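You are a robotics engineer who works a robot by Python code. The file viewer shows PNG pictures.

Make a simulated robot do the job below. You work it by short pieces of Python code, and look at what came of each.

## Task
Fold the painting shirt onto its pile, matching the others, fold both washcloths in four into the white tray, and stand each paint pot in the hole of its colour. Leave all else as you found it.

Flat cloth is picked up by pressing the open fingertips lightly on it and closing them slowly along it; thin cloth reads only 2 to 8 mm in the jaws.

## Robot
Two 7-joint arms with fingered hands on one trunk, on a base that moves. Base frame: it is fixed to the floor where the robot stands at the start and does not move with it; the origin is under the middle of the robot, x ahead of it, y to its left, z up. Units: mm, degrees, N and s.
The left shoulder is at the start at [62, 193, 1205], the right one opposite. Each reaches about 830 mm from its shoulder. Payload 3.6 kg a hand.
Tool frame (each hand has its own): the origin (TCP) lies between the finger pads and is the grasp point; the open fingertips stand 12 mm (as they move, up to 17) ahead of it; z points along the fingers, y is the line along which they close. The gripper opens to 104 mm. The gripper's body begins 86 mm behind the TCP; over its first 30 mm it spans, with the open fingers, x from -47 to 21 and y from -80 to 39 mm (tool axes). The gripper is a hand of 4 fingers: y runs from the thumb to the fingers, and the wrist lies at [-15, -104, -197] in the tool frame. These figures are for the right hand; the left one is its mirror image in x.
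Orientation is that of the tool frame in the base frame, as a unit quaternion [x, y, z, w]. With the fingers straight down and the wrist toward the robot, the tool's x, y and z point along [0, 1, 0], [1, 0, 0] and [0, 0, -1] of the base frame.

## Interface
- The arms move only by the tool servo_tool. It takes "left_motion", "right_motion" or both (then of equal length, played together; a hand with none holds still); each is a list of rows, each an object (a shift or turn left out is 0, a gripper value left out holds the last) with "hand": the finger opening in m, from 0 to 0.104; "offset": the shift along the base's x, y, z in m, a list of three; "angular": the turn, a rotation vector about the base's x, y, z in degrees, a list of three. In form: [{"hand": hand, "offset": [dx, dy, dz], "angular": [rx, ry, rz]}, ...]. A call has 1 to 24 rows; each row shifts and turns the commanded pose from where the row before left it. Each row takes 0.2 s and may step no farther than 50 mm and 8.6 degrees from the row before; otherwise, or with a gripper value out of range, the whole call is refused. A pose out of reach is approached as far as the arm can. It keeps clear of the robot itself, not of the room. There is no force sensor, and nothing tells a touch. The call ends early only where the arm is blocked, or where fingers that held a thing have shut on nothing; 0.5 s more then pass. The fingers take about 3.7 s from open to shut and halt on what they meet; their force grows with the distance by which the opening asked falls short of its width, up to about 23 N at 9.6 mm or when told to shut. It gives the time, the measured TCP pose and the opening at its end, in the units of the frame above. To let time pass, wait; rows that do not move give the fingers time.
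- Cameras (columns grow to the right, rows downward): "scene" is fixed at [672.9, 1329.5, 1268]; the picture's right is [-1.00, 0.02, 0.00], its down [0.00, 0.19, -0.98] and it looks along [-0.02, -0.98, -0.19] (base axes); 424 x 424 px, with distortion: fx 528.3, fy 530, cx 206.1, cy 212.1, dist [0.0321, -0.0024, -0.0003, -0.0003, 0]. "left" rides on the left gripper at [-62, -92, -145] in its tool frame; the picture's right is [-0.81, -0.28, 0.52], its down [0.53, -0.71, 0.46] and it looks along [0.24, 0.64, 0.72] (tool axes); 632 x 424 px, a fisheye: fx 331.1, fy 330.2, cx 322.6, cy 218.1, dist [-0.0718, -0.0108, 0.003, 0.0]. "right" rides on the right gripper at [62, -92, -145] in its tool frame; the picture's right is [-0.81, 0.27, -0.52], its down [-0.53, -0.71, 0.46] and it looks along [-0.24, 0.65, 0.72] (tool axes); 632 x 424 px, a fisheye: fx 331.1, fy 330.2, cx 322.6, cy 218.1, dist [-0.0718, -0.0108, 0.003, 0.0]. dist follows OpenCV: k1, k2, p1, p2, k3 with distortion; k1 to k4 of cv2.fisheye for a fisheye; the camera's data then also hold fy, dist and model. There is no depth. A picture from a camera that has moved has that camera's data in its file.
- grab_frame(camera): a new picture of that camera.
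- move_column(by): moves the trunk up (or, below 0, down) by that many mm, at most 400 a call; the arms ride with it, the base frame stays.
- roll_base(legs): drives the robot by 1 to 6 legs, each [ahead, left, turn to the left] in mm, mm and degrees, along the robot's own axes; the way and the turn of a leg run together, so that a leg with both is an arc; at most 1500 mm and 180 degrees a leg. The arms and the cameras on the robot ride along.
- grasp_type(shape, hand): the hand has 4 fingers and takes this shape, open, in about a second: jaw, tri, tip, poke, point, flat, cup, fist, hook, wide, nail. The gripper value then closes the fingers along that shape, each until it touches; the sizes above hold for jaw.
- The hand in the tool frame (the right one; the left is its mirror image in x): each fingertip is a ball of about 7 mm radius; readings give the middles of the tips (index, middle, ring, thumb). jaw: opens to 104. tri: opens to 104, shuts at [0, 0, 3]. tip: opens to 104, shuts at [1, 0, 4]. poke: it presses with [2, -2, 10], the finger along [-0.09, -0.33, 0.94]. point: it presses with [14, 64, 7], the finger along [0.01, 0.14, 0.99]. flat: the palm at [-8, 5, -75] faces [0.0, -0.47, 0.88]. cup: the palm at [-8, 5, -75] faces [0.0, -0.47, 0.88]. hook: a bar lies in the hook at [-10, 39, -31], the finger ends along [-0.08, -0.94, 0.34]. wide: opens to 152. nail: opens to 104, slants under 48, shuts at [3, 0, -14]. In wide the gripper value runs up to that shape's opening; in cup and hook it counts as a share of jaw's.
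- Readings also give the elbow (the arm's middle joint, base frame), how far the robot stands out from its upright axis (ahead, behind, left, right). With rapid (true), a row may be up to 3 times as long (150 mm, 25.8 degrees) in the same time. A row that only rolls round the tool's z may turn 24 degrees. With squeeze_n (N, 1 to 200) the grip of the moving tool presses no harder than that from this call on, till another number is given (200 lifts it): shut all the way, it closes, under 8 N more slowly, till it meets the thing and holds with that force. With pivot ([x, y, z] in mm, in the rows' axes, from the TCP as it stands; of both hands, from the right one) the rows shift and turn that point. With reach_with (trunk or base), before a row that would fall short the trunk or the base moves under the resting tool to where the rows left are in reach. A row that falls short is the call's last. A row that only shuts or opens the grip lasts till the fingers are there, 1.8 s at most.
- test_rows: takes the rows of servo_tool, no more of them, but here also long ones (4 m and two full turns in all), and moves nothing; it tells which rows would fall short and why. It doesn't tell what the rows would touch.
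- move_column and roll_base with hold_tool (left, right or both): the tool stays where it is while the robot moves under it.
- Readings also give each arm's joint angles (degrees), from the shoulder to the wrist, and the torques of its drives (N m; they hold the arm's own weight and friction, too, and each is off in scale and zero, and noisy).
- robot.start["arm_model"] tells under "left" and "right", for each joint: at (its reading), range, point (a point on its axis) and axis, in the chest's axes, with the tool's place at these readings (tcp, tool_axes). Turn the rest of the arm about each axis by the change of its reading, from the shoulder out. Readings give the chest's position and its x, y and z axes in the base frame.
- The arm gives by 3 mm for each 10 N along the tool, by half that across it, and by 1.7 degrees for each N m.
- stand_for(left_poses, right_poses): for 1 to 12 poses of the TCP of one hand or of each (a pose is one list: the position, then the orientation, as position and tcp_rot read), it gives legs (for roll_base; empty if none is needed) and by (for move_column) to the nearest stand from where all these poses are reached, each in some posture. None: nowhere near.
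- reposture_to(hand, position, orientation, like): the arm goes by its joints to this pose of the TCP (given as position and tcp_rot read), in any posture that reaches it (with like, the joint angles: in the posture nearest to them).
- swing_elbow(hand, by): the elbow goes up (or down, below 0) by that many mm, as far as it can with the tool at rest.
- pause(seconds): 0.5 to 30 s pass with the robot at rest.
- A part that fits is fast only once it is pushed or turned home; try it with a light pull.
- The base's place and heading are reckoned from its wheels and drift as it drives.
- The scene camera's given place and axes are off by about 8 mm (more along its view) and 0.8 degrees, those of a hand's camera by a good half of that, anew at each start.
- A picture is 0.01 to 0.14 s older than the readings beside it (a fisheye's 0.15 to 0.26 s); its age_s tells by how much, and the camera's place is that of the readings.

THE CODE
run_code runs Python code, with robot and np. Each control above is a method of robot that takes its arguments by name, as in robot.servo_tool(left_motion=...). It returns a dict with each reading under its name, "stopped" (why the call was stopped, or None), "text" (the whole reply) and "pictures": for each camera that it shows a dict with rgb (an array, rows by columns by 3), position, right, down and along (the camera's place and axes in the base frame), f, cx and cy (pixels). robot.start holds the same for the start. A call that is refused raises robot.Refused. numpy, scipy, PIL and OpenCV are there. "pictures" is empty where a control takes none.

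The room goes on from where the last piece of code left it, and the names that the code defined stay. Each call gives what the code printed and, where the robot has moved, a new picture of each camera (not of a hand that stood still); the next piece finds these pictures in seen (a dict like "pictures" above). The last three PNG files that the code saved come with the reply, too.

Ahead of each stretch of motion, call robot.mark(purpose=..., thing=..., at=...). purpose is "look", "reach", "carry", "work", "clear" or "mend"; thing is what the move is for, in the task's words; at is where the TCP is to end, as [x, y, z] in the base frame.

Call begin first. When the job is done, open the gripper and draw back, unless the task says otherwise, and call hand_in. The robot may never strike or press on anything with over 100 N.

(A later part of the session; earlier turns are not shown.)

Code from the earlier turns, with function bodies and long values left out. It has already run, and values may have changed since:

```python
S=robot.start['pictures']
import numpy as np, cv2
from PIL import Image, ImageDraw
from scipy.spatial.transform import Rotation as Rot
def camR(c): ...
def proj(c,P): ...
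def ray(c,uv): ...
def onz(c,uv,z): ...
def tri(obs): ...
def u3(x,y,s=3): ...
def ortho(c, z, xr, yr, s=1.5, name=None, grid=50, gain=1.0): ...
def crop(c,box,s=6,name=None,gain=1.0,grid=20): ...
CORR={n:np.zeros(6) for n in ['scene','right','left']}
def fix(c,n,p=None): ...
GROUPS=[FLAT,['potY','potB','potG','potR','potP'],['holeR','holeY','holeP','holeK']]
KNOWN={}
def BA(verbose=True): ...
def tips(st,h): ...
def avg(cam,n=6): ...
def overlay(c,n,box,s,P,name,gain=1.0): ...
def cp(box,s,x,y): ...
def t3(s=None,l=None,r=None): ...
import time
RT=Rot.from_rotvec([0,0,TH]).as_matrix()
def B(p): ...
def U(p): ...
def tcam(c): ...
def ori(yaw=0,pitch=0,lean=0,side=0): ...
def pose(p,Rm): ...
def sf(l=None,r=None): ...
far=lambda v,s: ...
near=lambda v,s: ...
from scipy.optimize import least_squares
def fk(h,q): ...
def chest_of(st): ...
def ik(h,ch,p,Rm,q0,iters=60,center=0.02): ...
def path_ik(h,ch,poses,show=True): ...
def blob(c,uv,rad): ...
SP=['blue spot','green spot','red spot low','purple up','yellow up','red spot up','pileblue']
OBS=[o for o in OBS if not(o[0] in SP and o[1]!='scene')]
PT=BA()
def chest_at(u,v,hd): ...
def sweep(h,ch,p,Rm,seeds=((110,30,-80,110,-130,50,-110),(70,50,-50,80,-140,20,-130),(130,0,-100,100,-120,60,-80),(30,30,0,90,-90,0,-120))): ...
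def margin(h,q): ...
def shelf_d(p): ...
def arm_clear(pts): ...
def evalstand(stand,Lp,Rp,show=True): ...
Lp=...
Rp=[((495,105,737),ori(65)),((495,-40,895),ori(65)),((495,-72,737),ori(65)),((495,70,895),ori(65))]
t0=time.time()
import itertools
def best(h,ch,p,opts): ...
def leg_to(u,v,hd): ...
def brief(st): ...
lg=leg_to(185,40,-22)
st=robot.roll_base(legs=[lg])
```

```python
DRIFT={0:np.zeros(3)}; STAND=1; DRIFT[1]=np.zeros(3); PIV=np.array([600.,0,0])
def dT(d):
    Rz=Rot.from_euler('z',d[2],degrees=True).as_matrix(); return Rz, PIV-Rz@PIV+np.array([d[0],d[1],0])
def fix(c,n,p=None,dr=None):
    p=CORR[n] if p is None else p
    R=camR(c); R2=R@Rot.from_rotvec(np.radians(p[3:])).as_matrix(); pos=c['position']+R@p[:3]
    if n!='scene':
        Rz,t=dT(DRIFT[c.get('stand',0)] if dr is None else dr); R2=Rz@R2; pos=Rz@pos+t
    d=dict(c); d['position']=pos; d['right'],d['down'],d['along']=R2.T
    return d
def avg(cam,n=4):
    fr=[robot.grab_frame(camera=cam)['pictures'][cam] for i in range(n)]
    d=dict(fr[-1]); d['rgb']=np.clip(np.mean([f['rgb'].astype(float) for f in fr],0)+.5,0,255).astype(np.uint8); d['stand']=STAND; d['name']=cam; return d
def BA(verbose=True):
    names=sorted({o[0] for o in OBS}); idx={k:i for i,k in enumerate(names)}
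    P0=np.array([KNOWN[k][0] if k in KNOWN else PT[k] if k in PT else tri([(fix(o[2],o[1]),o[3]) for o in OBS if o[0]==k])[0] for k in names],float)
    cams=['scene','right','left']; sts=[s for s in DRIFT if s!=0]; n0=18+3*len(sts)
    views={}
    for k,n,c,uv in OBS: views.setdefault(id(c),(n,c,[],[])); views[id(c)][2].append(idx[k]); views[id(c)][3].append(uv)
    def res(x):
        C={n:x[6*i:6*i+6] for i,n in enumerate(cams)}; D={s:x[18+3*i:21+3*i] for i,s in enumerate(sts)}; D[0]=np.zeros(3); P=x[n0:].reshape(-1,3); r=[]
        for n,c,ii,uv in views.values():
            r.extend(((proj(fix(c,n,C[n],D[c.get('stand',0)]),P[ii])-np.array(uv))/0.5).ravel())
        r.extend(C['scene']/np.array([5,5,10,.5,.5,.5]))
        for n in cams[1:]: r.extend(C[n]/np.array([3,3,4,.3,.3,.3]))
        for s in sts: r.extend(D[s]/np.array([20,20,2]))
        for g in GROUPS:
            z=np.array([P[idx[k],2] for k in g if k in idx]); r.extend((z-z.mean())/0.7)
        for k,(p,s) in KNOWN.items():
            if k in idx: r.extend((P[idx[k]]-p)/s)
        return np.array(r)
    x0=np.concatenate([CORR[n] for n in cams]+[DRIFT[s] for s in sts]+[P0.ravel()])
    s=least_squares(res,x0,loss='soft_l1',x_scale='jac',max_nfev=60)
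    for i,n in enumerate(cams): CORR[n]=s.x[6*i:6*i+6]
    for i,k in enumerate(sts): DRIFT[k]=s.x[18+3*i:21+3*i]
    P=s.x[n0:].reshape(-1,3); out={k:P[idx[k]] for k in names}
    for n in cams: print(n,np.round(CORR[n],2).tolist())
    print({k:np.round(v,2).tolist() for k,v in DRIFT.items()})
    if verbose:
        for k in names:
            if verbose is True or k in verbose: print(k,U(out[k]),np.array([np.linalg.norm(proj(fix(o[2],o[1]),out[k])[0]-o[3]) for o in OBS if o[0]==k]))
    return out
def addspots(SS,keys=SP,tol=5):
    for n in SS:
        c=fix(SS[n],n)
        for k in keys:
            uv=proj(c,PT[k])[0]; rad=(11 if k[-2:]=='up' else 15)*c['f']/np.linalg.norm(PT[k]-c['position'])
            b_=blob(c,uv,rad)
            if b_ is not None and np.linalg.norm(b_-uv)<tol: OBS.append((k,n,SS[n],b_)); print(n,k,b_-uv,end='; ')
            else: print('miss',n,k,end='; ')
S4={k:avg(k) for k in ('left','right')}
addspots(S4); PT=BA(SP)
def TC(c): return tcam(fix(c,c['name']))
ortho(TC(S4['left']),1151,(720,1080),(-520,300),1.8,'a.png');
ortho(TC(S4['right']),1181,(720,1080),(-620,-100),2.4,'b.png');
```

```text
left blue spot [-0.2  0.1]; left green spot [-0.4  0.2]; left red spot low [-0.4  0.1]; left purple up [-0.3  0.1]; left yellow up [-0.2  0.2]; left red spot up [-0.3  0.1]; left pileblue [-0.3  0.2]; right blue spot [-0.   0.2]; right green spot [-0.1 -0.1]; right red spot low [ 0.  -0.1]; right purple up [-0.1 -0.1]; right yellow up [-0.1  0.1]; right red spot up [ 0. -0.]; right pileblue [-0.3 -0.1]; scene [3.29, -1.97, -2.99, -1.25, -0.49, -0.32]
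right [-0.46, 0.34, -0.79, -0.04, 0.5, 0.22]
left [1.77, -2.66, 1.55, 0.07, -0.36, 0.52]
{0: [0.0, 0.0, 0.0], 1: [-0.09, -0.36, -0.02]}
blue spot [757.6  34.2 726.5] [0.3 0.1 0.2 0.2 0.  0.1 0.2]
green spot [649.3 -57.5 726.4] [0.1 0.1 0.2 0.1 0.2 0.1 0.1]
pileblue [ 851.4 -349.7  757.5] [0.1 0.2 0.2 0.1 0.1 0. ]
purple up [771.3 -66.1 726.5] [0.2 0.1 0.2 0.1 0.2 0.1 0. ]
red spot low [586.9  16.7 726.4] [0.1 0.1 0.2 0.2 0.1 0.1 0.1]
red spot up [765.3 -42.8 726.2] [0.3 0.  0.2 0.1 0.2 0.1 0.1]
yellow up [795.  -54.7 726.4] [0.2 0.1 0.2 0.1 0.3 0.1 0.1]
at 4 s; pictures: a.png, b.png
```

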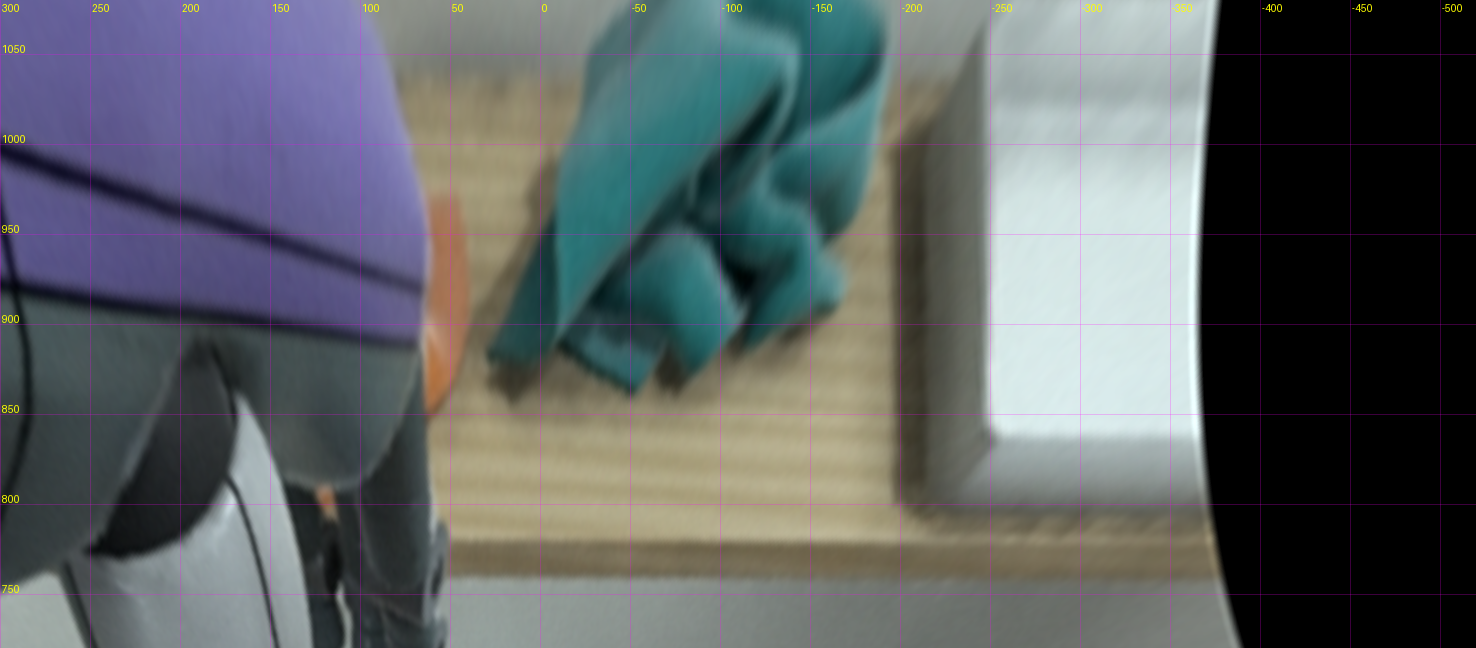

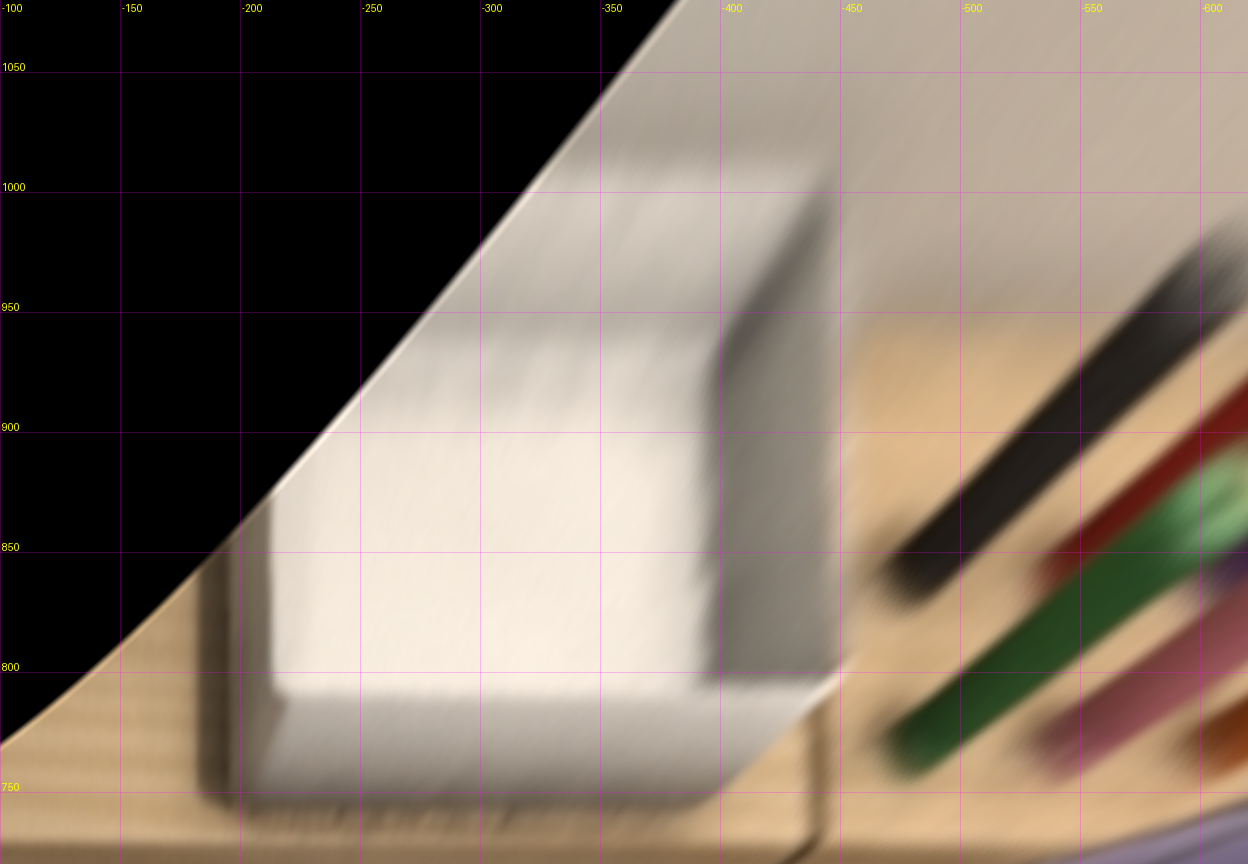

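```python
lib6=r'''
from scipy.spatial.transform import Slerp
from scipy.interpolate import PchipInterpolator
def meas(h,s=None):
    s=st if s is None else s
    Rz,t=dT(DRIFT[STAND])
    return U(Rz@np.array(s[h+'_position'])+t), RT.T@Rz@Rot.from_quat(s[h+'_tcp_rot']).as_matrix()
def pose(p,Rm):
    Rz,t=dT(DRIFT[STAND])
    return list(map(float,Rz.T@(B(p)-t)))+list(map(float,Rot.from_matrix(Rz.T@RT@Rm).as_quat()))
CMD={}
def sync(h=None):
    for k in ([h] if h else ['left','right']): CMD[k]=meas(k)
def curve(start,wps):
    P=np.array([start[0]]+[np.array(w[0],float) for w in wps]); Rs=[start[1]]
    for w in wps: Rs.append(w[1] if len(w)>1 and w[1] is not None else Rs[-1])
    rv=[np.zeros(3)]
    return P,Rs
def plan(paths,v=40,a=7.5,n=None,ease=True):
    """paths: {hand:[(p,R or None),...]} equal number of waypoints; returns {hand:[(p,R)]} per row"""
    D={h:curve(CMD[h],w) for h,w in paths.items()}; m=len(next(iter(paths.values())))
    seg=np.zeros(m)
    for h,(P,Rs) in D.items():
        for i in range(m):
            seg[i]=max(seg[i],np.linalg.norm(P[i+1]-P[i])/v,np.degrees(Rot.from_matrix(Rs[i+1]@Rs[i].T).magnitude())/a,1e-3)
    T=np.concatenate([[0],np.cumsum(seg)])
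    N=n or int(np.ceil(T[-1]+(1 if ease else 0)))
    while True:
        wts=np.ones(N)
        if ease and N>2: wts[0]=wts[-1]=0.55
        ts=np.clip(np.cumsum(wts)/wts.sum()*T[-1],0,T[-1]); out={}; ok=True
        for h,(P,Rs) in D.items():
            pp=PchipInterpolator(T,P)(ts); rr=Slerp(T,Rot.from_matrix(np.array(Rs)))(ts).as_matrix()
            out[h]=list(zip(pp,rr)); pv,rv=CMD[h]
            for p,r in out[h]:
                if np.linalg.norm(p-pv)>49 or np.degrees(Rot.from_matrix(r@rv.T).magnitude())>8.45: ok=False
                pv,rv=p,r
        if ok: return out
        N+=1
def torows(h,traj,ws=None,start=None):
    Rz,t=dT(DRIFT[STAND]); M=Rz.T@RT; pv,rv=start or CMD[h]; rows=[]
    for i,(p,r) in enumerate(traj):
        row={'offset':[float(x) for x in M@(np.array(p)-pv)/1000],'angular':[float(x) for x in M@np.degrees(Rot.from_matrix(r@rv.T).as_rotvec())]}
        if ws is not None and ws[i] is not None: row['hand']=float(ws[i])/1000
        rows.append(row); pv,rv=np.array(p,float),r
    return rows
LOG=[]
def run(trajs,ws={},show=True,**kw):
    global st
    N=len(next(iter(trajs.values())))
    W={h:(None if h not in ws else ([ws[h]]*N if np.isscalar(ws[h]) else list(ws[h]))) for h in trajs}
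    rows={h:torows(h,t,W[h]) for h,t in trajs.items()}
    k=int(np.ceil(N/24)); cuts=[round(N*i/k) for i in range(k+1)]
    for a,b in zip(cuts[:-1],cuts[1:]):
        st=robot.servo_tool(**{h+'_motion':r[a:b] for h,r in rows.items()},**kw); LOG.append(st)
        bad=False
        for h in trajs:
            CMD[h]=(np.array(trajs[h][b-1][0],float),trajs[h][b-1][1]); p,r=meas(h)
            e=p-CMD[h][0]; ea=np.degrees(Rot.from_matrix(r@CMD[h][1].T).magnitude())
            if show: print(h,'err',e,'%.1f deg'%ea)
            if np.linalg.norm(e)>12 or ea>6: bad=True
        if st['stopped'] or bad:
            brief(st); sync(); raise RuntimeError('stopped: %s'%st['stopped'])
    if show: brief(st)
    return st
def go(paths,ws={},v=40,a=7.5,n=None,show=True,**kw): return run(plan(paths,v,a,n),ws,show,**kw)
def test(paths):
    kw={h+'_motion':torows(h,list(zip(*[x[1:] for x in curve(CMD[h],w)]))) for h,w in paths.items()}
    o=robot.test_rows(**kw); print(o['text']); return o
'''
open('lib6.py','w').write(lib6); exec(lib6)
sync()
FARo=ori(-66,0,15); FARt=ori(-60,0,33); NEo=ori(68,0,-3); NEt=ori(52,0,-18)
o=test({'left':[((700,130,900),ori(-50,0,30)),((865,105,790),FARo),((865,105,737),FARo),((865,-40,895),FARt),((865,105,745),FARo)]})
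o=test({'right':[((495,60,850),ori(60,0,-10)),((495,105,737),NEo),((495,-40,895),NEt),((495,105,745),NEo),((495,-72,737),NEo),((495,70,895),NEt)]})
ch=chest_of(st)
for p,Rm in [((700,130,900),ori(-50,0,30)),((800,110,820),ori(-60,0,20))]:
    s=sweep('left',ch,p,Rm)
    for q,pts in s[::3]: print(np.round(q),np.round(pts[3]),round(margin('left',q)))
```

```text
left hand would fall short: row 1, 2 (row 1: joint 4 at its end (1 is at the shoulder); short by 217.0 mm and 22.0 degrees; another posture of the arm reaches the last pose; with reach_with the robot looks for a place from which the rows are in reach)
left fingertips at the last pose, as now bent (base frame): [[866.0, 175.0, 747.0], [881.0, 184.0, 750.0], [894.0, 192.0, 758.0], [810.0, 278.0, 737.0]]
every row is in reach
right fingertips at the last pose, as now bent (base frame): [[501.0, 193.0, 883.0], [515.0, 185.0, 877.0], [530.0, 177.0, 877.0], [451.0, 89.0, 904.0]]
[ 109.   79.  -92.  115. -124.   31. -171.] [ 528.  433. 1062.] 1
[ 125.   78. -109.  115. -125.   28. -167.] [ 532.  431. 1078.] 5
[ 140.   76. -127.  115. -128.   25. -162.] [ 537.  427. 1095.] 10
[ 153.   73. -143.  115. -133.   21. -153.] [ 543.  419. 1118.] 4
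at 4 s; pictures: scene
```

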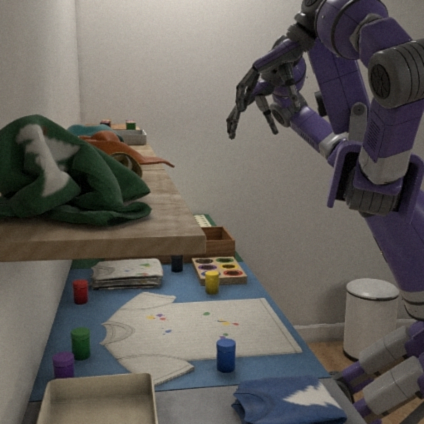

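```python
def handpts(h):
    s=1 if h=='right' else -1
    return np.array([[s*x,y,z] for x in(-47,24) for y,z in((-68,11),(74,11),(74,-50),(39,-116),(-80,-116))]+[[s*62,-92,-145],[s*80,-105,-160]])
def simjoint(h,q0,q1,ch,n=11):
    for t in np.linspace(0,1,n):
        q=np.array(q0)*(1-t)+np.array(q1)*t; P,Rr,pts,_=fk(h,q); P=ch[1]@P+ch[0]; Rr=ch[1]@Rr; pts=pts@ch[1].T+ch[0]
        hp=P+handpts(h)@Rr.T
        print('%.1f'%t,np.round(P),'elb',np.round(pts[3]),'wr',np.round(pts[5]),'shelf %.0f'%min(shelf_d(x) for x in hp),'umax %.0f zmin %.0f'%(hp[:,0].max(),hp[:,2].min()))
q0=st['left_joint angles']
for p,Rm in [((690,20,900),ori(-45,0,10)),((720,60,860),ori(-55,0,10))]:
    s=sweep('left',ch,p,Rm)
    for q,pts in s[::3]: print(np.round(q),np.round(pts[3]),round(margin('left',q)))
    if s:
        q,pts=max(s,key=lambda x:margin('left',x[0])); print(q); simjoint('left',q0,q,ch)
```

```text
[  60.   25.   -8.  138. -146.  109. -172.] [524. 251. 843.] 0
[  63.   39.  -17.  138. -139.  100. -159.] [543. 308. 884.] 6
[  70.   51.  -28.  138. -134.   90. -149.] [557. 351. 937.] 6
[  82.   60.  -43.  138. -131.   81. -141.] [565. 376. 987.] 6
[  96.   66.  -59.  138. -130.   75. -135.] [ 569.  387. 1028.] 6
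[ 111.   68.  -76.  138. -129.   69. -131.] [ 571.  392. 1061.] 6
[ 126.   68.  -94.  138. -129.   65. -126.] [ 571.  393. 1091.] 6
[ 142.   67. -111.  138. -129.   60. -122.] [ 571.  390. 1121.] 6
[ 156.   64. -128.  138. -130.   54. -116.] [ 569.  383. 1157.] 6
[ 169.   57. -143.  138. -133.   47. -108.] [ 564.  368. 1200.] 1
[  61.6   34.6  -13.4  137.9 -141.2  102.9 -163.1]
0.0 [ 538.   92. 1256.] elb [ 396.  393. 1313.] wr [ 446.  145. 1453.] shelf 185 umax 624 zmin 1245
0.1 [ 586.  142. 1234.] elb [ 413.  426. 1272.] wr [ 488.  194. 1428.] shelf 133 umax 672 zmin 1221
0.2 [ 627.  184. 1199.] elb [ 431.  450. 1226.] wr [ 526.  234. 1392.] shelf 81 umax 712 zmin 1185
0.3 [ 660.  214. 1153.] elb [ 448.  465. 1175.] wr [ 560.  261. 1347.] shelf 38 umax 744 zmin 1140
0.4 [ 685.  228. 1101.] elb [ 466.  469. 1123.] wr [ 589.  274. 1297.] shelf 12 umax 770 zmin 1089
0.5 [ 704.  226. 1047.] elb [ 483.  462. 1071.] wr [ 612.  271. 1246.] shelf 28 umax 789 zmin 1035
0.6 [715. 207. 998.] elb [ 499.  446. 1020.] wr [ 626.  255. 1197.] shelf 20 umax 802 zmin 984
0.7 [719. 175. 955.] elb [513. 419. 973.] wr [ 632.  227. 1154.] shelf 58 umax 807 zmin 942
0.8 [717. 130. 923.] elb [525. 383. 931.] wr [ 629.  190. 1120.] shelf 88 umax 805 zmin 910
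0.9 [707.  77. 905.] elb [533. 340. 896.] wr [ 616.  148. 1096.] shelf 107 umax 795 zmin 888
1.0 [690.  20. 900.] elb [537. 290. 869.] wr [ 593.  104. 1083.] shelf 117 umax 776 zmin 878
[  55.   55.  -15.  130. -126.   76. -172.] [516. 386. 924.] 0
[  64.   66.  -29.  130. -124.   66. -164.] [525. 411. 977.] 8
[  77.   72.  -46.  130. -123.   59. -159.] [ 531.  421. 1016.] 13
[  92.   75.  -63.  130. -123.   55. -156.] [ 535.  424. 1042.] 14
[ 108.   76.  -81.  130. -123.   51. -153.] [ 538.  425. 1062.] 14
[ 123.   76.  -98.  130. -123.   48. -150.] [ 540.  424. 1081.] 14
[ 139.   75. -116.  130. -124.   44. -147.] [ 542.  421. 1101.] 14
[ 154.   72. -133.  130. -125.   40. -142.] [ 545.  416. 1127.] 14
[  86.8   74.5  -57.7  129.9 -122.6   56.  -156.8]
0.0 [ 538.   92. 1256.] elb [ 396.  393. 1313.] wr [ 446.  145. 1453.] shelf 185 umax 624 zmin 1245
0.1 [ 589.  129. 1241.] elb [ 399.  418. 1287.] wr [ 488.  184. 1432.] shelf 135 umax 674 zmin 1225
0.2 [ 634.  164. 1214.] elb [ 404.  439. 1258.] wr [ 526.  220. 1402.] shelf 85 umax 718 zmin 1196
0.3 [ 672.  193. 1177.] elb [ 412.  456. 1227.] wr [ 561.  249. 1363.] shelf 33 umax 756 zmin 1157
0.4 [ 703.  211. 1132.] elb [ 424.  467. 1194.] wr [ 592.  267. 1318.] shelf 6 umax 787 zmin 1112
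0.5 [ 726.  216. 1082.] elb [ 437.  473. 1162.] wr [ 618.  274. 1269.] shelf 0 umax 811 zmin 1063
0.6 [ 742.  207. 1030.] elb [ 454.  473. 1131.] wr [ 638.  268. 1218.] shelf 0 umax 829 zmin 1013
0.7 [750. 184. 980.] elb [ 472.  468. 1101.] wr [ 650.  250. 1169.] shelf 31 umax 838 zmin 964
0.8 [750. 150. 934.] elb [ 492.  458. 1075.] wr [ 655.  223. 1123.] shelf 75 umax 838 zmin 917
0.9 [740. 107. 894.] elb [ 513.  443. 1052.] wr [ 651.  190. 1082.] shelf 113 umax 826 zmin 875
1.0 [720.  60. 860.] elb [ 534.  424. 1034.] wr [ 639.  154. 1046.] shelf 147 umax 802 zmin 839
at 4 s; pictures: none, as the robot has not moved
```

```python
def jclear(h,q0,q1,ch):
    m=1e9; d=0
    for t in np.linspace(0,1,11):
        q=np.array(q0)*(1-t)+np.array(q1)*t; P,Rr,pts,_=fk(h,q); P=ch[1]@P+ch[0]; Rr=ch[1]@Rr
        hp=P+handpts(h)@Rr.T; m=min(m,min(shelf_d(x) for x in hp))
    return m
res=[]
for u,v,z,yaw,lean in itertools.product((560,620,680),(-60,0,60),(850,950,1050),(-40,-65),(-15,0,15)):
    s=sweep('left',ch,(u,v,z),ori(yaw,0,lean))
    for q,pts in s[::2]:
        if margin('left',q)>4 and q[1]<75 and q[0]>70: res.append((round(jclear('left',q0,q,ch)),(u,v,z,yaw,lean),np.round(q).astype(int).tolist()))
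res.sort(key=lambda r:-r[0]); seenk=set()
for r in res:
    if r[1] not in seenk: seenk.add(r[1]); print(r)
    if len(seenk)>25: break
```

```text
(95, (560, 60, 1050, -40, -15), [113, 58, -33, 137, -75, 106, -117])
(92, (560, 60, 1050, -65, -15), [95, 48, -12, 132, -73, 111, -141])
(76, (560, 0, 1050, -40, -15), [123, 49, -47, 134, -81, 103, -110])
(74, (560, 0, 1050, -65, 0), [106, 39, -25, 139, -88, 111, -136])
(70, (560, 0, 1050, -65, -15), [159, 63, -94, 130, -63, 68, -149])
(65, (560, 0, 950, -65, -15), [80, 43, -22, 139, -95, 103, -144])
(59, (560, -60, 1050, -40, 0), [130, 36, -57, 136, -97, 106, -102])
(59, (620, 60, 1050, -40, 0), [106, 55, -26, 138, -94, 111, -128])
(58, (560, -60, 1050, -40, -15), [126, 38, -54, 128, -87, 102, -106])
(57, (620, 60, 1050, -65, 0), [97, 54, -17, 131, -85, 105, -156])
(56, (620, 60, 1050, -40, -15), [112, 59, -36, 127, -82, 105, -129])
(55, (560, -60, 950, -40, -15), [102, 36, -49, 137, -106, 105, -109])
(54, (560, -60, 1050, -65, 0), [157, 50, -89, 133, -82, 67, -134])
(53, (560, -60, 1050, -65, -15), [158, 51, -96, 125, -66, 63, -143])
(52, (620, 60, 950, -40, -15), [81, 57, -21, 136, -98, 103, -134])
(52, (620, 60, 1050, -65, -15), [99, 55, -23, 121, -76, 104, -155])
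(51, (620, 60, 950, -65, 0), [71, 59, -12, 140, -97, 92, -163])
(48, (620, 60, 950, -65, -15), [72, 51, -10, 129, -89, 102, -162])
(47, (560, -60, 950, -65, -15), [87, 33, -32, 133, -103, 104, -140])
(45, (560, -60, 850, -40, -15), [75, 34, -45, 138, -130, 106, -121])
(45, (620, 0, 1050, -40, 0), [119, 49, -46, 134, -98, 105, -121])
(44, (620, 0, 1050, -65, 15), [152, 64, -84, 139, -93, 72, -146])
(43, (620, 0, 950, -40, -15), [92, 48, -36, 132, -104, 103, -126])
(43, (620, 0, 1050, -40, -15), [117, 48, -44, 123, -88, 105, -123])
(41, (620, 0, 1050, -65, 0), [159, 63, -95, 129, -76, 67, -154])
(40, (620, 0, 1050, -65, -15), [165, 61, -107, 119, -59, 65, -162])
at 4 s; pictures: none, as the robot has not moved
```

```python
best_=None
for p,o in [((565,55,1070),(-45,0,-12)),((570,50,1090),(-45,0,-10)),((560,60,1050),(-45,0,-15))]:
    for q,pts in sweep('left',ch,p,ori(*o)):
        print(p,np.round(q),round(margin('left',q)),round(jclear('left',q0,q,ch)))
```

```text
(565, 55, 1070) [ 112.   52.  -26.  135.  -76.  112. -121.] 3 92
(565, 55, 1070) [ 115.   56.  -31.  135.  -75.  108. -122.] 7 91
(565, 55, 1070) [ 119.   59.  -36.  135.  -74.  104. -123.] 9 91
(565, 55, 1070) [ 123.   61.  -41.  135.  -73.  101. -124.] 9 90
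(565, 55, 1070) [ 127.   63.  -46.  135.  -72.   98. -125.] 9 90
(565, 55, 1070) [ 132.   65.  -52.  135.  -72.   95. -126.] 9 90
(565, 55, 1070) [ 137.   67.  -58.  135.  -71.   92. -126.] 9 90
(565, 55, 1070) [ 142.   68.  -63.  135.  -70.   90. -127.] 9 89
(565, 55, 1070) [ 147.   68.  -69.  135.  -69.   88. -128.] 9 89
(565, 55, 1070) [ 152.   69.  -75.  135.  -69.   86. -129.] 9 89
(565, 55, 1070) [ 157.   69.  -80.  135.  -68.   84. -129.] 9 89
(565, 55, 1070) [ 162.   70.  -86.  135.  -67.   83. -130.] 8 88
(565, 55, 1070) [ 167.   70.  -92.  135.  -66.   81. -131.] 3 88
(570, 50, 1090) [ 116.   49.  -27.  132.  -77.  114. -120.] 1 87
(570, 50, 1090) [ 120.   53.  -32.  132.  -76.  110. -121.] 5 87
(570, 50, 1090) [ 123.   56.  -37.  132.  -75.  106. -122.] 9 87
(570, 50, 1090) [ 127.   58.  -42.  132.  -74.  103. -124.] 12 87
(570, 50, 1090) [ 131.   61.  -47.  132.  -73.  100. -124.] 12 87
(570, 50, 1090) [ 136.   62.  -53.  132.  -72.   97. -125.] 12 87
(570, 50, 1090) [ 141.   64.  -58.  132.  -71.   94. -126.] 12 87
(570, 50, 1090) [ 145.   65.  -64.  132.  -70.   92. -127.] 12 87
(570, 50, 1090) [ 150.   66.  -70.  132.  -69.   90. -128.] 12 87
(570, 50, 1090) [ 155.   67.  -75.  132.  -68.   88. -129.] 12 87
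(570, 50, 1090) [ 160.   67.  -81.  132.  -67.   86. -130.] 10 87
(570, 50, 1090) [ 165.   67.  -87.  132.  -66.   84. -131.] 5 88
(560, 60, 1050) [ 104.   51.  -21.  136.  -76.  113. -120.] 2 95
(560, 60, 1050) [ 107.   55.  -25.  136.  -76.  109. -121.] 6 95
(560, 60, 1050) [ 110.   59.  -30.  136.  -75.  105. -122.] 8 94
(560, 60, 1050) [ 114.   62.  -35.  136.  -74.  101. -123.] 8 93
(560, 60, 1050) [ 118.   64.  -40.  136.  -73.   98. -124.] 8 93
(560, 60, 1050) [ 123.   66.  -46.  136.  -72.   95. -125.] 8 92
(560, 60, 1050) [ 128.   68.  -51.  136.  -71.   93. -126.] 8 92
(560, 60, 1050) [ 133.   69.  -57.  136.  -70.   90. -127.] 8 91
(560, 60, 1050) [ 138.   70.  -63.  136.  -70.   88. -128.] 8 91
(560, 60, 1050) [ 143.   71.  -68.  136.  -69.   87. -128.] 8 90
(560, 60, 1050) [ 148.   71.  -74.  136.  -69.   85. -129.] 8 90
(560, 60, 1050) [ 153.   72.  -80.  136.  -68.   83. -130.] 8 89
(560, 60, 1050) [ 158.   72.  -86.  136.  -67.   82. -130.] 8 89
(560, 60, 1050) [ 163.   72.  -91.  136.  -67.   80. -131.] 7 89
(560, 60, 1050) [ 169.   72.  -97.  136.  -66.   78. -132.] 1 88
at 4 s; pictures: none, as the robot has not moved
```

```python
ps=pose((565,55,1070),ori(-45,0,-12))
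robot.mark(purpose="reach",thing="painting shirt",at=ps[:3])
st=robot.reposture_to(hand='left',position=ps[:3],orientation=ps[3:],like=[132,65,-52,135,-72,95,-126]); brief(st); sync()
o=test({'left':[((680,20,950),ori(-52,0,5)),((790,70,840),ori(-62,0,15)),((865,105,770),FARo),((865,105,737),FARo),((865,-40,895),FARt),((865,105,745),FARo),((865,-72,737),FARo),((865,70,895),FARt)]})
```

```text
t 7.1 stopped None base [186.  37.] -21.9 chest [ 248.   14. 1097.]
left tcp [ 565.7   55.2 1069.8] w 103.7 q [ 129.   64.  -48.  134.  -72.   97. -125.] elb [ 580.  380. 1120.] tq [7.92, 0.14, 4.9, -2.72]
     tips [[-5.9, 58.4, 3.4], [11.0, 59.0, 3.7], [28.0, 59.5, 0.6], [-0.2, -59.4, 1.9]]
right tcp [ 504.6 -176.4 1183.9] w 103.7 q [158.  35. -64. 112. -76. 114. -99.] elb [ 334. -396. 1250.] tq [9.61, -1.6, 5.32, -3.44]
     tips [[6.3, 57.4, 2.9], [-10.8, 59.1, 4.1], [-28.0, 59.0, -0.5], [0.2, -58.3, 1.9]]
left hand would fall short: row 3, 4, 6, 7 (row 3: joint 3, 7 at its end (1 is at the shoulder); short by 49.0 mm and 2.0 degrees; another posture of the arm reaches the last pose; with reach_with the robot looks for a place from which the rows are in reach)
left fingertips at the last pose, as now bent (base frame): [[874.0, 144.0, 906.0], [887.0, 153.0, 913.0], [896.0, 162.0, 925.0], [815.0, 240.0, 877.0]]
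at 7 s; pictures: scene, left
```

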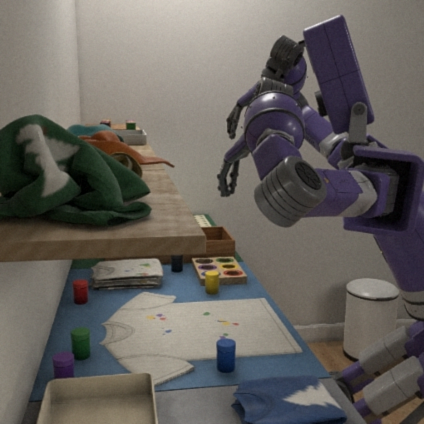

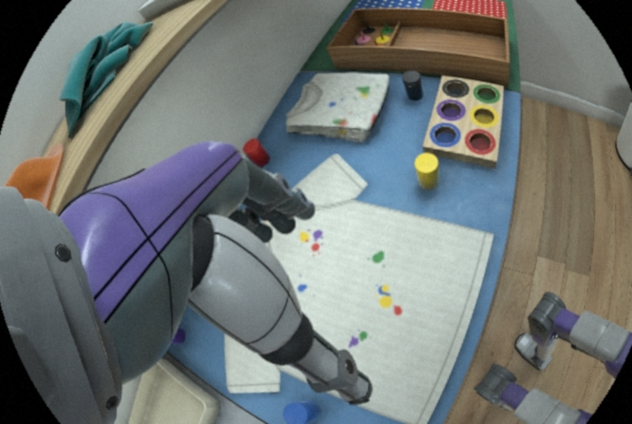

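```python
S5={'left':avg('left')}; addspots(S5); PT=BA(SP)
ch=chest_of(st)
def tq(paths):
    kw={h+'_motion':torows(h,list(zip(*[x[1:] for x in curve(CMD[h],w)]))) for h,w in paths.items()}
    o=robot.test_rows(**kw); return [l[:150] for l in o['text'].split('\n') if 'fingertips' not in l]
for yaw,pitch,lean in [(-66,0,15),(-60,0,10),(-60,6,10),(-55,0,15),(-55,6,8),(-50,0,15),(-50,5,5),(-45,0,10)]:
    Fo=ori(yaw,pitch,lean); Ft=ori(yaw+3,pitch,30)
    s=sweep('left',ch,(865,105,737),Fo)
    print((yaw,pitch,lean),max([round(margin('left',q)) for q,_ in s]+[-1]),tq({'left':[((680,20,950),ori(-45,0,5)),((790,70,840),Fo),((865,105,770),Fo),((865,105,737),Fo),((865,-40,895),Ft),((865,105,745),Fo),((865,-72,737),Fo),((865,70,895),Ft)]}))
```

```text
left blue spot [-0.5  0.3]; left green spot [0.1 1.8]; left red spot low [-0.9  2. ]; left purple up [0.5 0.7]; left yellow up [0.6 0.4]; left red spot up [0.4 0.6]; left pileblue [2.9 1.3]; scene [-0.12, -1.67, -9.0, -1.31, -0.41, -0.3]
right [-0.76, 0.15, -0.91, -0.05, 0.46, 0.35]
left [1.5, -2.88, 0.77, 0.06, -0.46, 0.66]
{0: [0.0, 0.0, 0.0], 1: [0.48, -1.0, 0.21]}
blue spot [760.2  35.5 724.1] [0.2 0.1 0.3 0.1 0.1 0.1 0.3 0.6]
green spot [650.9 -56.4 723.9] [0.1 0.1 0.2 0.1 0.3 0.2 0.2 0.8]
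pileblue [ 853.7 -349.8  754.6] [0.2 0.1 0.2 0.2 0.5 0.4 2.4]
purple up [773.5 -65.3 724.1] [0.2 0.2 0.3 0.2 0.2 0.2 0.1 0.3]
red spot low [588.6  18.2 723.8] [0.1 0.1 0.2 0.1 0.2 0.4 0.4 1.1]
red spot up [767.5 -41.8 723.8] [0.3 0.1 0.3 0.2 0.2 0.1 0.1 0.2]
yellow up [797.3 -53.9 723.9] [0.2 0.1 0.2 0.2 0.3 0.2 0.1 0.4]
(-66, 0, 15) -1 ['left hand would fall short: row 3, 4, 6, 7 (row 3: joint 3, 7 at its end (1 is at the shoulder); short by 73.0 mm and 1.0 degrees; another posture of ']
(-60, 0, 10) -1 ['left hand would fall short: row 3, 4, 6, 7 (row 3: joint 3, 7 at its end (1 is at the shoulder); short by 61.0 mm and 1.0 degrees; another posture of ']
(-60, 6, 10) -1 ['left hand would fall short: row 3, 4 (row 3: joint 3, 7 at its end (1 is at the shoulder); short by 61.0 mm and 1.0 degrees; another posture of the ar']
(-55, 0, 15) 16 ['every row is in reach']
(-55, 6, 8) -1 ['left hand would fall short: row 3, 4 (row 3: joint 3, 7 at its end (1 is at the shoulder); short by 25.0 mm and 1.0 degrees; another posture of the ar']
(-50, 0, 15) 27 ['every row is in reach']
(-50, 5, 5) -1 ['left hand would fall short: row 3, 6 (row 3: joint 7 at its end (1 is at the shoulder); short by 12.0 mm and 1.0 degrees; another posture of the arm r']
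(-45, 0, 10) 24 ['every row is in reach']
at 7 s; pictures: scene
```

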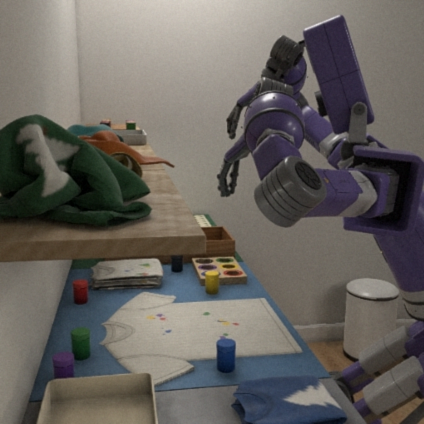

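```python
def BA(verbose=True):
    names=sorted({o[0] for o in OBS}); idx={k:i for i,k in enumerate(names)}
    P0=np.array([KNOWN[k][0] if k in KNOWN else PT[k] if k in PT else tri([(fix(o[2],o[1]),o[3]) for o in OBS if o[0]==k])[0] for k in names],float)
    cams=['scene','right','left']; sts=[s for s in DRIFT if s!=0]
    views={}
    for k,n,c,uv in OBS:
        key=(n,)+tuple(np.round(c['position'])); views.setdefault(key,(n,c,[],[])); views[key][2].append(idx[k]); views[key][3].append(uv)
    V=list(views.values()); n1=18+3*len(sts); n0=n1+6*len(V)
    def res(x):
        C={n:x[6*i:6*i+6] for i,n in enumerate(cams)}; D={s:x[18+3*i:21+3*i] for i,s in enumerate(sts)}; D[0]=np.zeros(3); P=x[n0:].reshape(-1,3); r=[]; E=x[n1:n0].reshape(-1,6)
        for e,(n,c,ii,uv) in zip(E,V):
            r.extend(((proj(fix(c,n,C[n]+e,D[c.get('stand',0)]),P[ii])-np.array(uv))/0.4).ravel()); r.extend(e/np.array([.6,.6,.6,.1,.1,.1]))
        r.extend(C['scene']/np.array([5,5,10,.5,.5,.5]))
        for n in cams[1:]: r.extend(C[n]/np.array([3,3,4,.3,.3,.3]))
        for s in sts: r.extend(D[s]/np.array([20,20,2]))
        for g in GROUPS:
            z=np.array([P[idx[k],2] for k in g if k in idx]); r.extend((z-z.mean())/0.7)
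        for k,(p,s) in KNOWN.items():
            if k in idx: r.extend((P[idx[k]]-p)/s)
        return np.array(r)
    x0=np.concatenate([CORR[n] for n in cams]+[DRIFT[s] for s in sts]+[np.zeros(6*len(V)),P0.ravel()])
    s=least_squares(res,x0,loss='soft_l1',x_scale='jac',max_nfev=40)
    for i,n in enumerate(cams): CORR[n]=s.x[6*i:6*i+6]
    for i,k in enumerate(sts): DRIFT[k]=s.x[18+3*i:21+3*i]
    P=s.x[n0:].reshape(-1,3); out={k:P[idx[k]] for k in names}
    for n in cams: print(n,np.round(CORR[n],2).tolist())
    print({k:np.round(v,2).tolist() for k,v in DRIFT.items()})
    print('last view slack',np.round(s.x[n1:n0].reshape(-1,6)[-2:],2).tolist())
    if verbose:
        for k in names:
            if verbose is True or k in verbose: print(k,U(out[k]),np.array([np.linalg.norm(proj(fix(o[2],o[1]),out[k])[0]-o[3]) for o in OBS if o[0]==k]))
    return out
print(S5['left']['position'],seen['left']['position'],S5['left']['along'].round(4).tolist(),seen['left']['along'].round(4).tolist() if 'left' in seen else None) if 'left' in seen else None
PT=BA(SP); sync()
for yaw,pitch,lean,u in [(-62,0,22,858),(-58,0,18,858),(-65,0,25,858),(-60,0,20,850)]:
    Fo=ori(yaw,pitch,lean); Ft=ori(yaw+3,pitch,32)
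    s=sweep('left',ch,(u,105,737),Fo)
    print((yaw,pitch,lean),max([round(margin('left',q)) for q,_ in s]+[-1]),tq({'left':[((680,20,950),ori(-45,0,5)),((790,70,840),Fo),((u,105,770),Fo),((u,105,737),Fo),((u,-40,895),Ft),((u,105,745),Fo),((u,-72,737),Fo),((u,70,895),Ft)]}))
```

```text
[ 474.2  144.8 1234.3] [ 474.2  144.8 1234.3] [0.4969, -0.2124, -0.8414] [0.4969, -0.2124, -0.8414]
scene [1.12, -1.55, -7.45, -1.27, -0.43, -0.32]
right [0.17, 0.5, -0.67, -0.08, 0.39, 0.31]
left [1.37, -2.59, 0.93, 0.06, -0.39, 0.55]
{0: [0.0, 0.0, 0.0], 1: [0.38, -0.96, 0.15]}
last view slack [[0.0, -0.01, -0.03, -0.02, 0.0, 0.04], [-0.06, -0.14, -0.08, 0.05, -0.06, -0.62]]
blue spot [759.   34.9 724.3] [0.4 0.2 0.4 0.2 0.  0.1 0.2 0.6]
green spot [650.1 -57.1 724.2] [0.3 0.2 0.4 0.3 0.1 0.3 0.1 1.1]
pileblue [ 852.8 -350.2  754.9] [0.3 0.4 0.3 0.4 0.5 0.3 2.4]
purple up [772.5 -65.8 724.4] [0.4 0.2 0.4 0.3 0.1 0.2 0.1 0.3]
red spot low [587.6  17.4 724.1] [0.2 0.3 0.3 0.3 0.1 0.4 0.2 1.5]
red spot up [766.5 -42.4 724. ] [0.2 0.1 0.4 0.3 0.2 0.2 0.  0.2]
yellow up [796.3 -54.4 724.1] [0.1 0.2 0.4 0.3 0.2 0.1 0.1 0.3]
(-62, 0, 22) 19 ['every row is in reach']
(-58, 0, 18) 20 ['every row is in reach']
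(-65, 0, 25) 17 ['every row is in reach']
(-60, 0, 20) 22 ['every row is in reach']
at 7 s; pictures: scene
```

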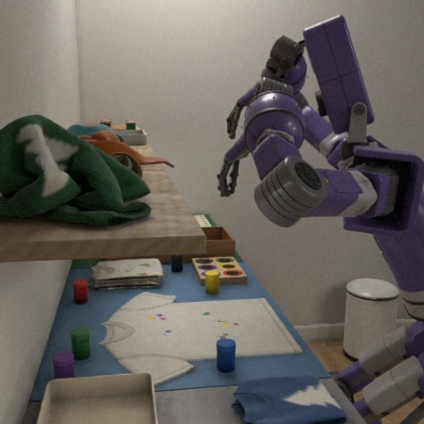

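```python
r5=avg('right'); c=fix(r5,'right')
for k in SP:
    uv=proj(c,PT[k])[0]; rad=(11 if k[-2:]=='up' else 15)*c['f']/np.linalg.norm(PT[k]-c['position']); print(k,np.round(blob(c,uv,rad)-uv,2).tolist())
c=fix(S5['left'],'left'); box=(220,40,540,424); s=4
im=crop(c,box,s,gain=1.1); d=ImageDraw.Draw(im)
for k,p in PT.items():
    uv=proj(c,p)[0]; u=(uv[0]-box[0]+.5)*s; v=(uv[1]-box[1]+.5)*s; d.line([u-5,v,u+5,v],fill='magenta'); d.line([u,v-5,u,v+5],fill='magenta')
for p in tips(st,'left'):
    uv=proj(c,p)[0]; r=7*331/np.linalg.norm(p-c['position'])*s; u=(uv[0]-box[0]+.5)*s; v=(uv[1]-box[1]+.5)*s; d.ellipse([u-r,v-r,u+r,v+r],outline='lime')
im.save('a.png')
```

```text
blue spot [-0.33, 0.58]
green spot [-0.07, 0.64]
red spot low [-0.14, 0.82]
purple up [-0.22, 0.35]
yellow up [-0.25, 0.32]
red spot up [-0.23, 0.36]
pileblue [0.19, 0.04]
at 7 s; pictures: a.png
```

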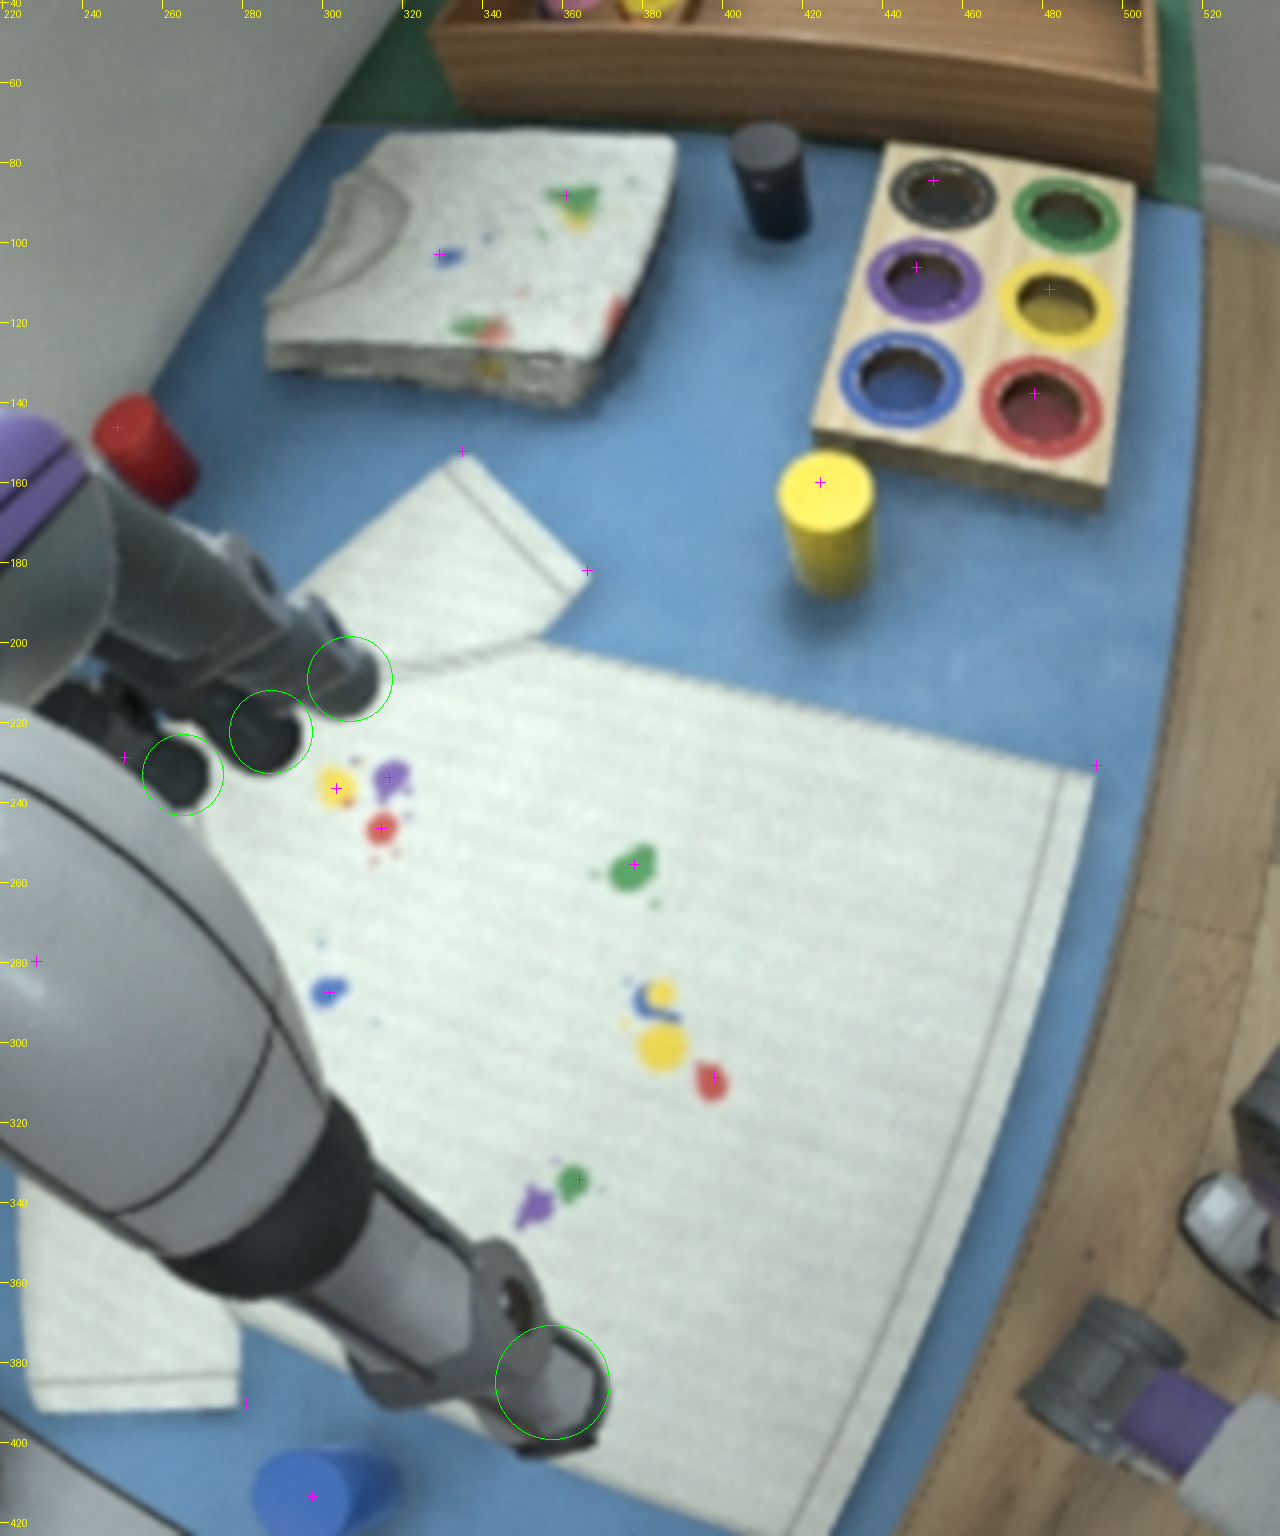

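```python
b=(220,40)
for k,xy in {'holeK':(943,194),'holeP':(924,281),'holeY':(1057,305),'holeR':(1041,408),'potY':(826,490),'hemR':(1096,774),'slRtop':(465,452),'slRbot':(590,574),'slLbot':(240,1409),'potB':(299,1496),'green low':(573,1183),'potR':(121,421)}.items():
    OBS.append((k,'left',S5['left'],cp(b,4,*xy)))
def pnp(c,n,obs):
    def res(e): return (proj(fix(c,n,CORR[n]+e),np.array([PT[k] for k,_ in obs]))-np.array([uv for _,uv in obs])).ravel()
    s=least_squares(res,np.zeros(6),loss='soft_l1'); R_=camR(c)
    print(n,'dpos',R_@s.x[:3],'drot(world)',np.round(R_@s.x[3:],2).tolist(),'rms %.2f'%np.sqrt(np.mean(s.fun**2)))
keep=OBS; OBS=[o for o in keep if o[2] is not S5['left']]; PT=BA(False); OBS=keep
pnp(S5['left'],'left',[(o[0],o[3]) for o in OBS if o[2] is S5['left']])
c=fix(r5,'right'); ob=[]
for k in SP:
    uv=proj(c,PT[k])[0]; rad=(11 if k[-2:]=='up' else 15)*c['f']/np.linalg.norm(PT[k]-c['position']); ob.append((k,blob(c,uv,rad))); print(k,np.round(ob[-1][1]-uv,2).tolist())
pnp(r5,'right',ob)
print(st['left_tcp_rot'])
Rm=Rot.from_quat(st['left_tcp_rot']).as_matrix(); c=S5['left']
print(Rm.T@(c['position']-st['left_position']),(Rm.T@camR(c)).T.round(3).tolist())
c=S['left'];Rm=Rot.from_quat(robot.start['left_tcp_rot']).as_matrix()
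print(Rm.T@(c['position']-robot.start['left_position']),(Rm.T@camR(c)).T.round(3).tolist())
```

```text
scene [2.78, -1.7, -4.01, -1.24, -0.46, -0.34]
right [0.15, 0.6, -0.62, -0.07, 0.41, 0.23]
left [1.24, -2.75, 1.52, 0.03, -0.3, 0.54]
{0: [0.0, 0.0, 0.0], 1: [-0.27, -0.51, -0.02]}
last view slack [[-0.01, -0.0, -0.02, 0.0, -0.0, -0.0], [0.03, -0.02, -0.03, 0.01, 0.01, 0.01]]
left dpos [3.5 5.6 0.2] drot(world) [-1.17, 0.44, 0.79] rms 0.43
blue spot [-0.3, 0.51]
green spot [-0.2, 0.69]
red spot low [-0.29, 0.77]
purple up [-0.21, 0.42]
yellow up [-0.21, 0.4]
red spot up [-0.22, 0.42]
pileblue [0.16, 0.35]
right dpos [ 2.5  0.3 -0.9] drot(world) [-0.01, 0.07, -0.01] rms 0.02
[0.89, 0.444, -0.099, -0.036]
[ -61.8  -91.6 -144.9] [[-0.811, -0.275, 0.517], [0.533, -0.713, 0.456], [0.243, 0.645, 0.724]]
[ -61.7  -91.6 -144.8] [[-0.811, -0.276, 0.516], [0.534, -0.712, 0.457], [0.241, 0.646, 0.724]]
at 7 s; pictures: none, as the robot has not moved
```

```python
print(S5['left']['age_s'])
st=robot.pause(seconds=0.5); brief(st)
l6=avg('left'); c=fix(l6,'left'); ob=[]
for k in SP:
    uv=proj(c,PT[k])[0]; rad=(11 if k[-2:]=='up' else 15)*c['f']/np.linalg.norm(PT[k]-c['position']); ob.append((k,blob(c,uv,rad))); print(k,np.round(ob[-1][1]-uv,2).tolist())
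pnp(l6,'left',ob); print(l6['age_s'])
```

```text
0.21
t 7.6 stopped None base [186.  37.] -21.9 chest [ 248.   14. 1097.]
left tcp [ 565.8   55.7 1069.9] w 103.7 q [ 129.   64.  -48.  134.  -72.   97. -125.] elb [ 579.  380. 1119.] tq [7.89, 0.17, 4.75, -2.93]
     tips [[-5.9, 58.4, 3.4], [11.0, 59.0, 3.7], [28.0, 59.5, 0.6], [-0.2, -59.4, 1.9]]
right tcp [ 504.6 -176.1 1184. ] w 103.7 q [158.  35. -64. 112. -76. 114. -99.] elb [ 334. -396. 1250.] tq [9.25, -1.31, 5.18, -3.41]
     tips [[6.3, 57.4, 2.9], [-10.8, 59.1, 4.1], [-28.0, 59.0, -0.5], [0.2, -58.3, 1.9]]
blue spot [-0.18, -0.22]
green spot [-0.33, -0.11]
red spot low [-0.38, -0.07]
purple up [-0.26, -0.08]
yellow up [-0.14, -0.16]
red spot up [-0.19, -0.28]
pileblue [-0.01, -0.17]
left dpos [-0.9 -1.1  0.3] drot(world) [0.09, -0.01, 0.09] rms 0.05
0.219
at 8 s; pictures: scene
```

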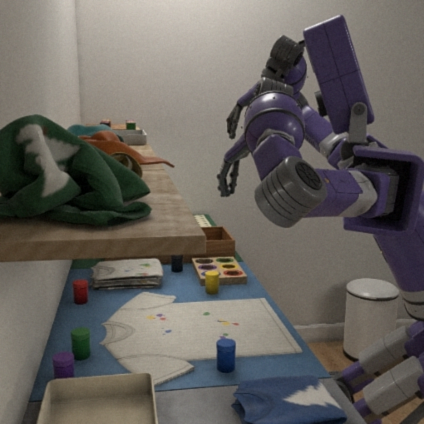

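```python
OBS=[o for o in OBS if o[2] is not S5['left']]+[(k,'left',l6,uv) for k,uv in ob]
PT=BA(['green spot','blue spot']); sync()
def oh(h,yaw=0,pitch=0,roll=0):
    """roll>0: fingers swing toward the ring-finger side, so the index is lowest"""
    s=1 if h=='left' else -1
    return ori(yaw,pitch)@Rot.from_euler('y',s*roll,degrees=True).as_matrix()
def tipm(h,w):
    s=1 if h=='right' else -1; y=7.5+w/2; z=3.5+6.5*(1-((w-52)/52)**2)
    return np.array([[6*s,y,z],[-11*s,y,z+.4],[-27.5*s,y,z-3.5],[0,-y,z-1]])
for yaw,pitch,roll,u in [(-62,0,20,858),(-62,2,22,858),(-62,2,26,858),(-58,2,22,858),(-66,3,28,855)]:
    Fo=oh('left',yaw,pitch,roll); Ft=oh('left',yaw+3,12,32)
    s=sweep('left',ch,(u,107,737),Fo)
    print((yaw,pitch,roll),(tipm('left',50)@Fo.T)[:,2],max([round(margin('left',q)) for q,_ in s]+[-1]),tq({'left':[((680,20,950),ori(-45,0,5)),((790,70,840),Fo),((u,107,770),Fo),((u,107,737),Fo),((u,-40,895),Ft),((u,107,745),Fo),((u,-72,737),Fo),((u,70,895),Ft)]}))
```

```text
scene [2.79, -1.68, -4.04, -1.24, -0.46, -0.33]
right [0.13, 0.54, -0.57, -0.07, 0.42, 0.23]
left [1.37, -2.74, 1.52, 0.03, -0.31, 0.52]
{0: [0.0, 0.0, 0.0], 1: [-0.38, -0.52, 0.0]}
last view slack [[0.03, -0.05, -0.02, 0.01, 0.01, 0.02], [0.05, 0.01, -0.02, -0.01, 0.01, -0.01]]
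blue spot [757.4  34.3 725.7] [0.4 0.1 0.3 0.1 0.1 0.1 0.2 0.1]
green spot [649.  -57.5 725.6] [0.3 0.1 0.3 0.1 0.2 0.1 0.1 0.2]
(-62, 0, 20) [-11.4  -6.    3.3  -8.4] 11 ['every row is in reach']
(-62, 2, 22) [-10.4  -4.4   5.4  -9.5] 18 ['every row is in reach']
(-62, 2, 26) [-10.5  -3.4   7.4  -9.2] 19 ['every row is in reach']
(-58, 2, 22) [-10.4  -4.4   5.4  -9.5] 21 ['every row is in reach']
(-66, 3, 28) [-9.9 -2.3  8.9 -9.6] 15 ['every row is in reach']
at 8 s; pictures: scene
```

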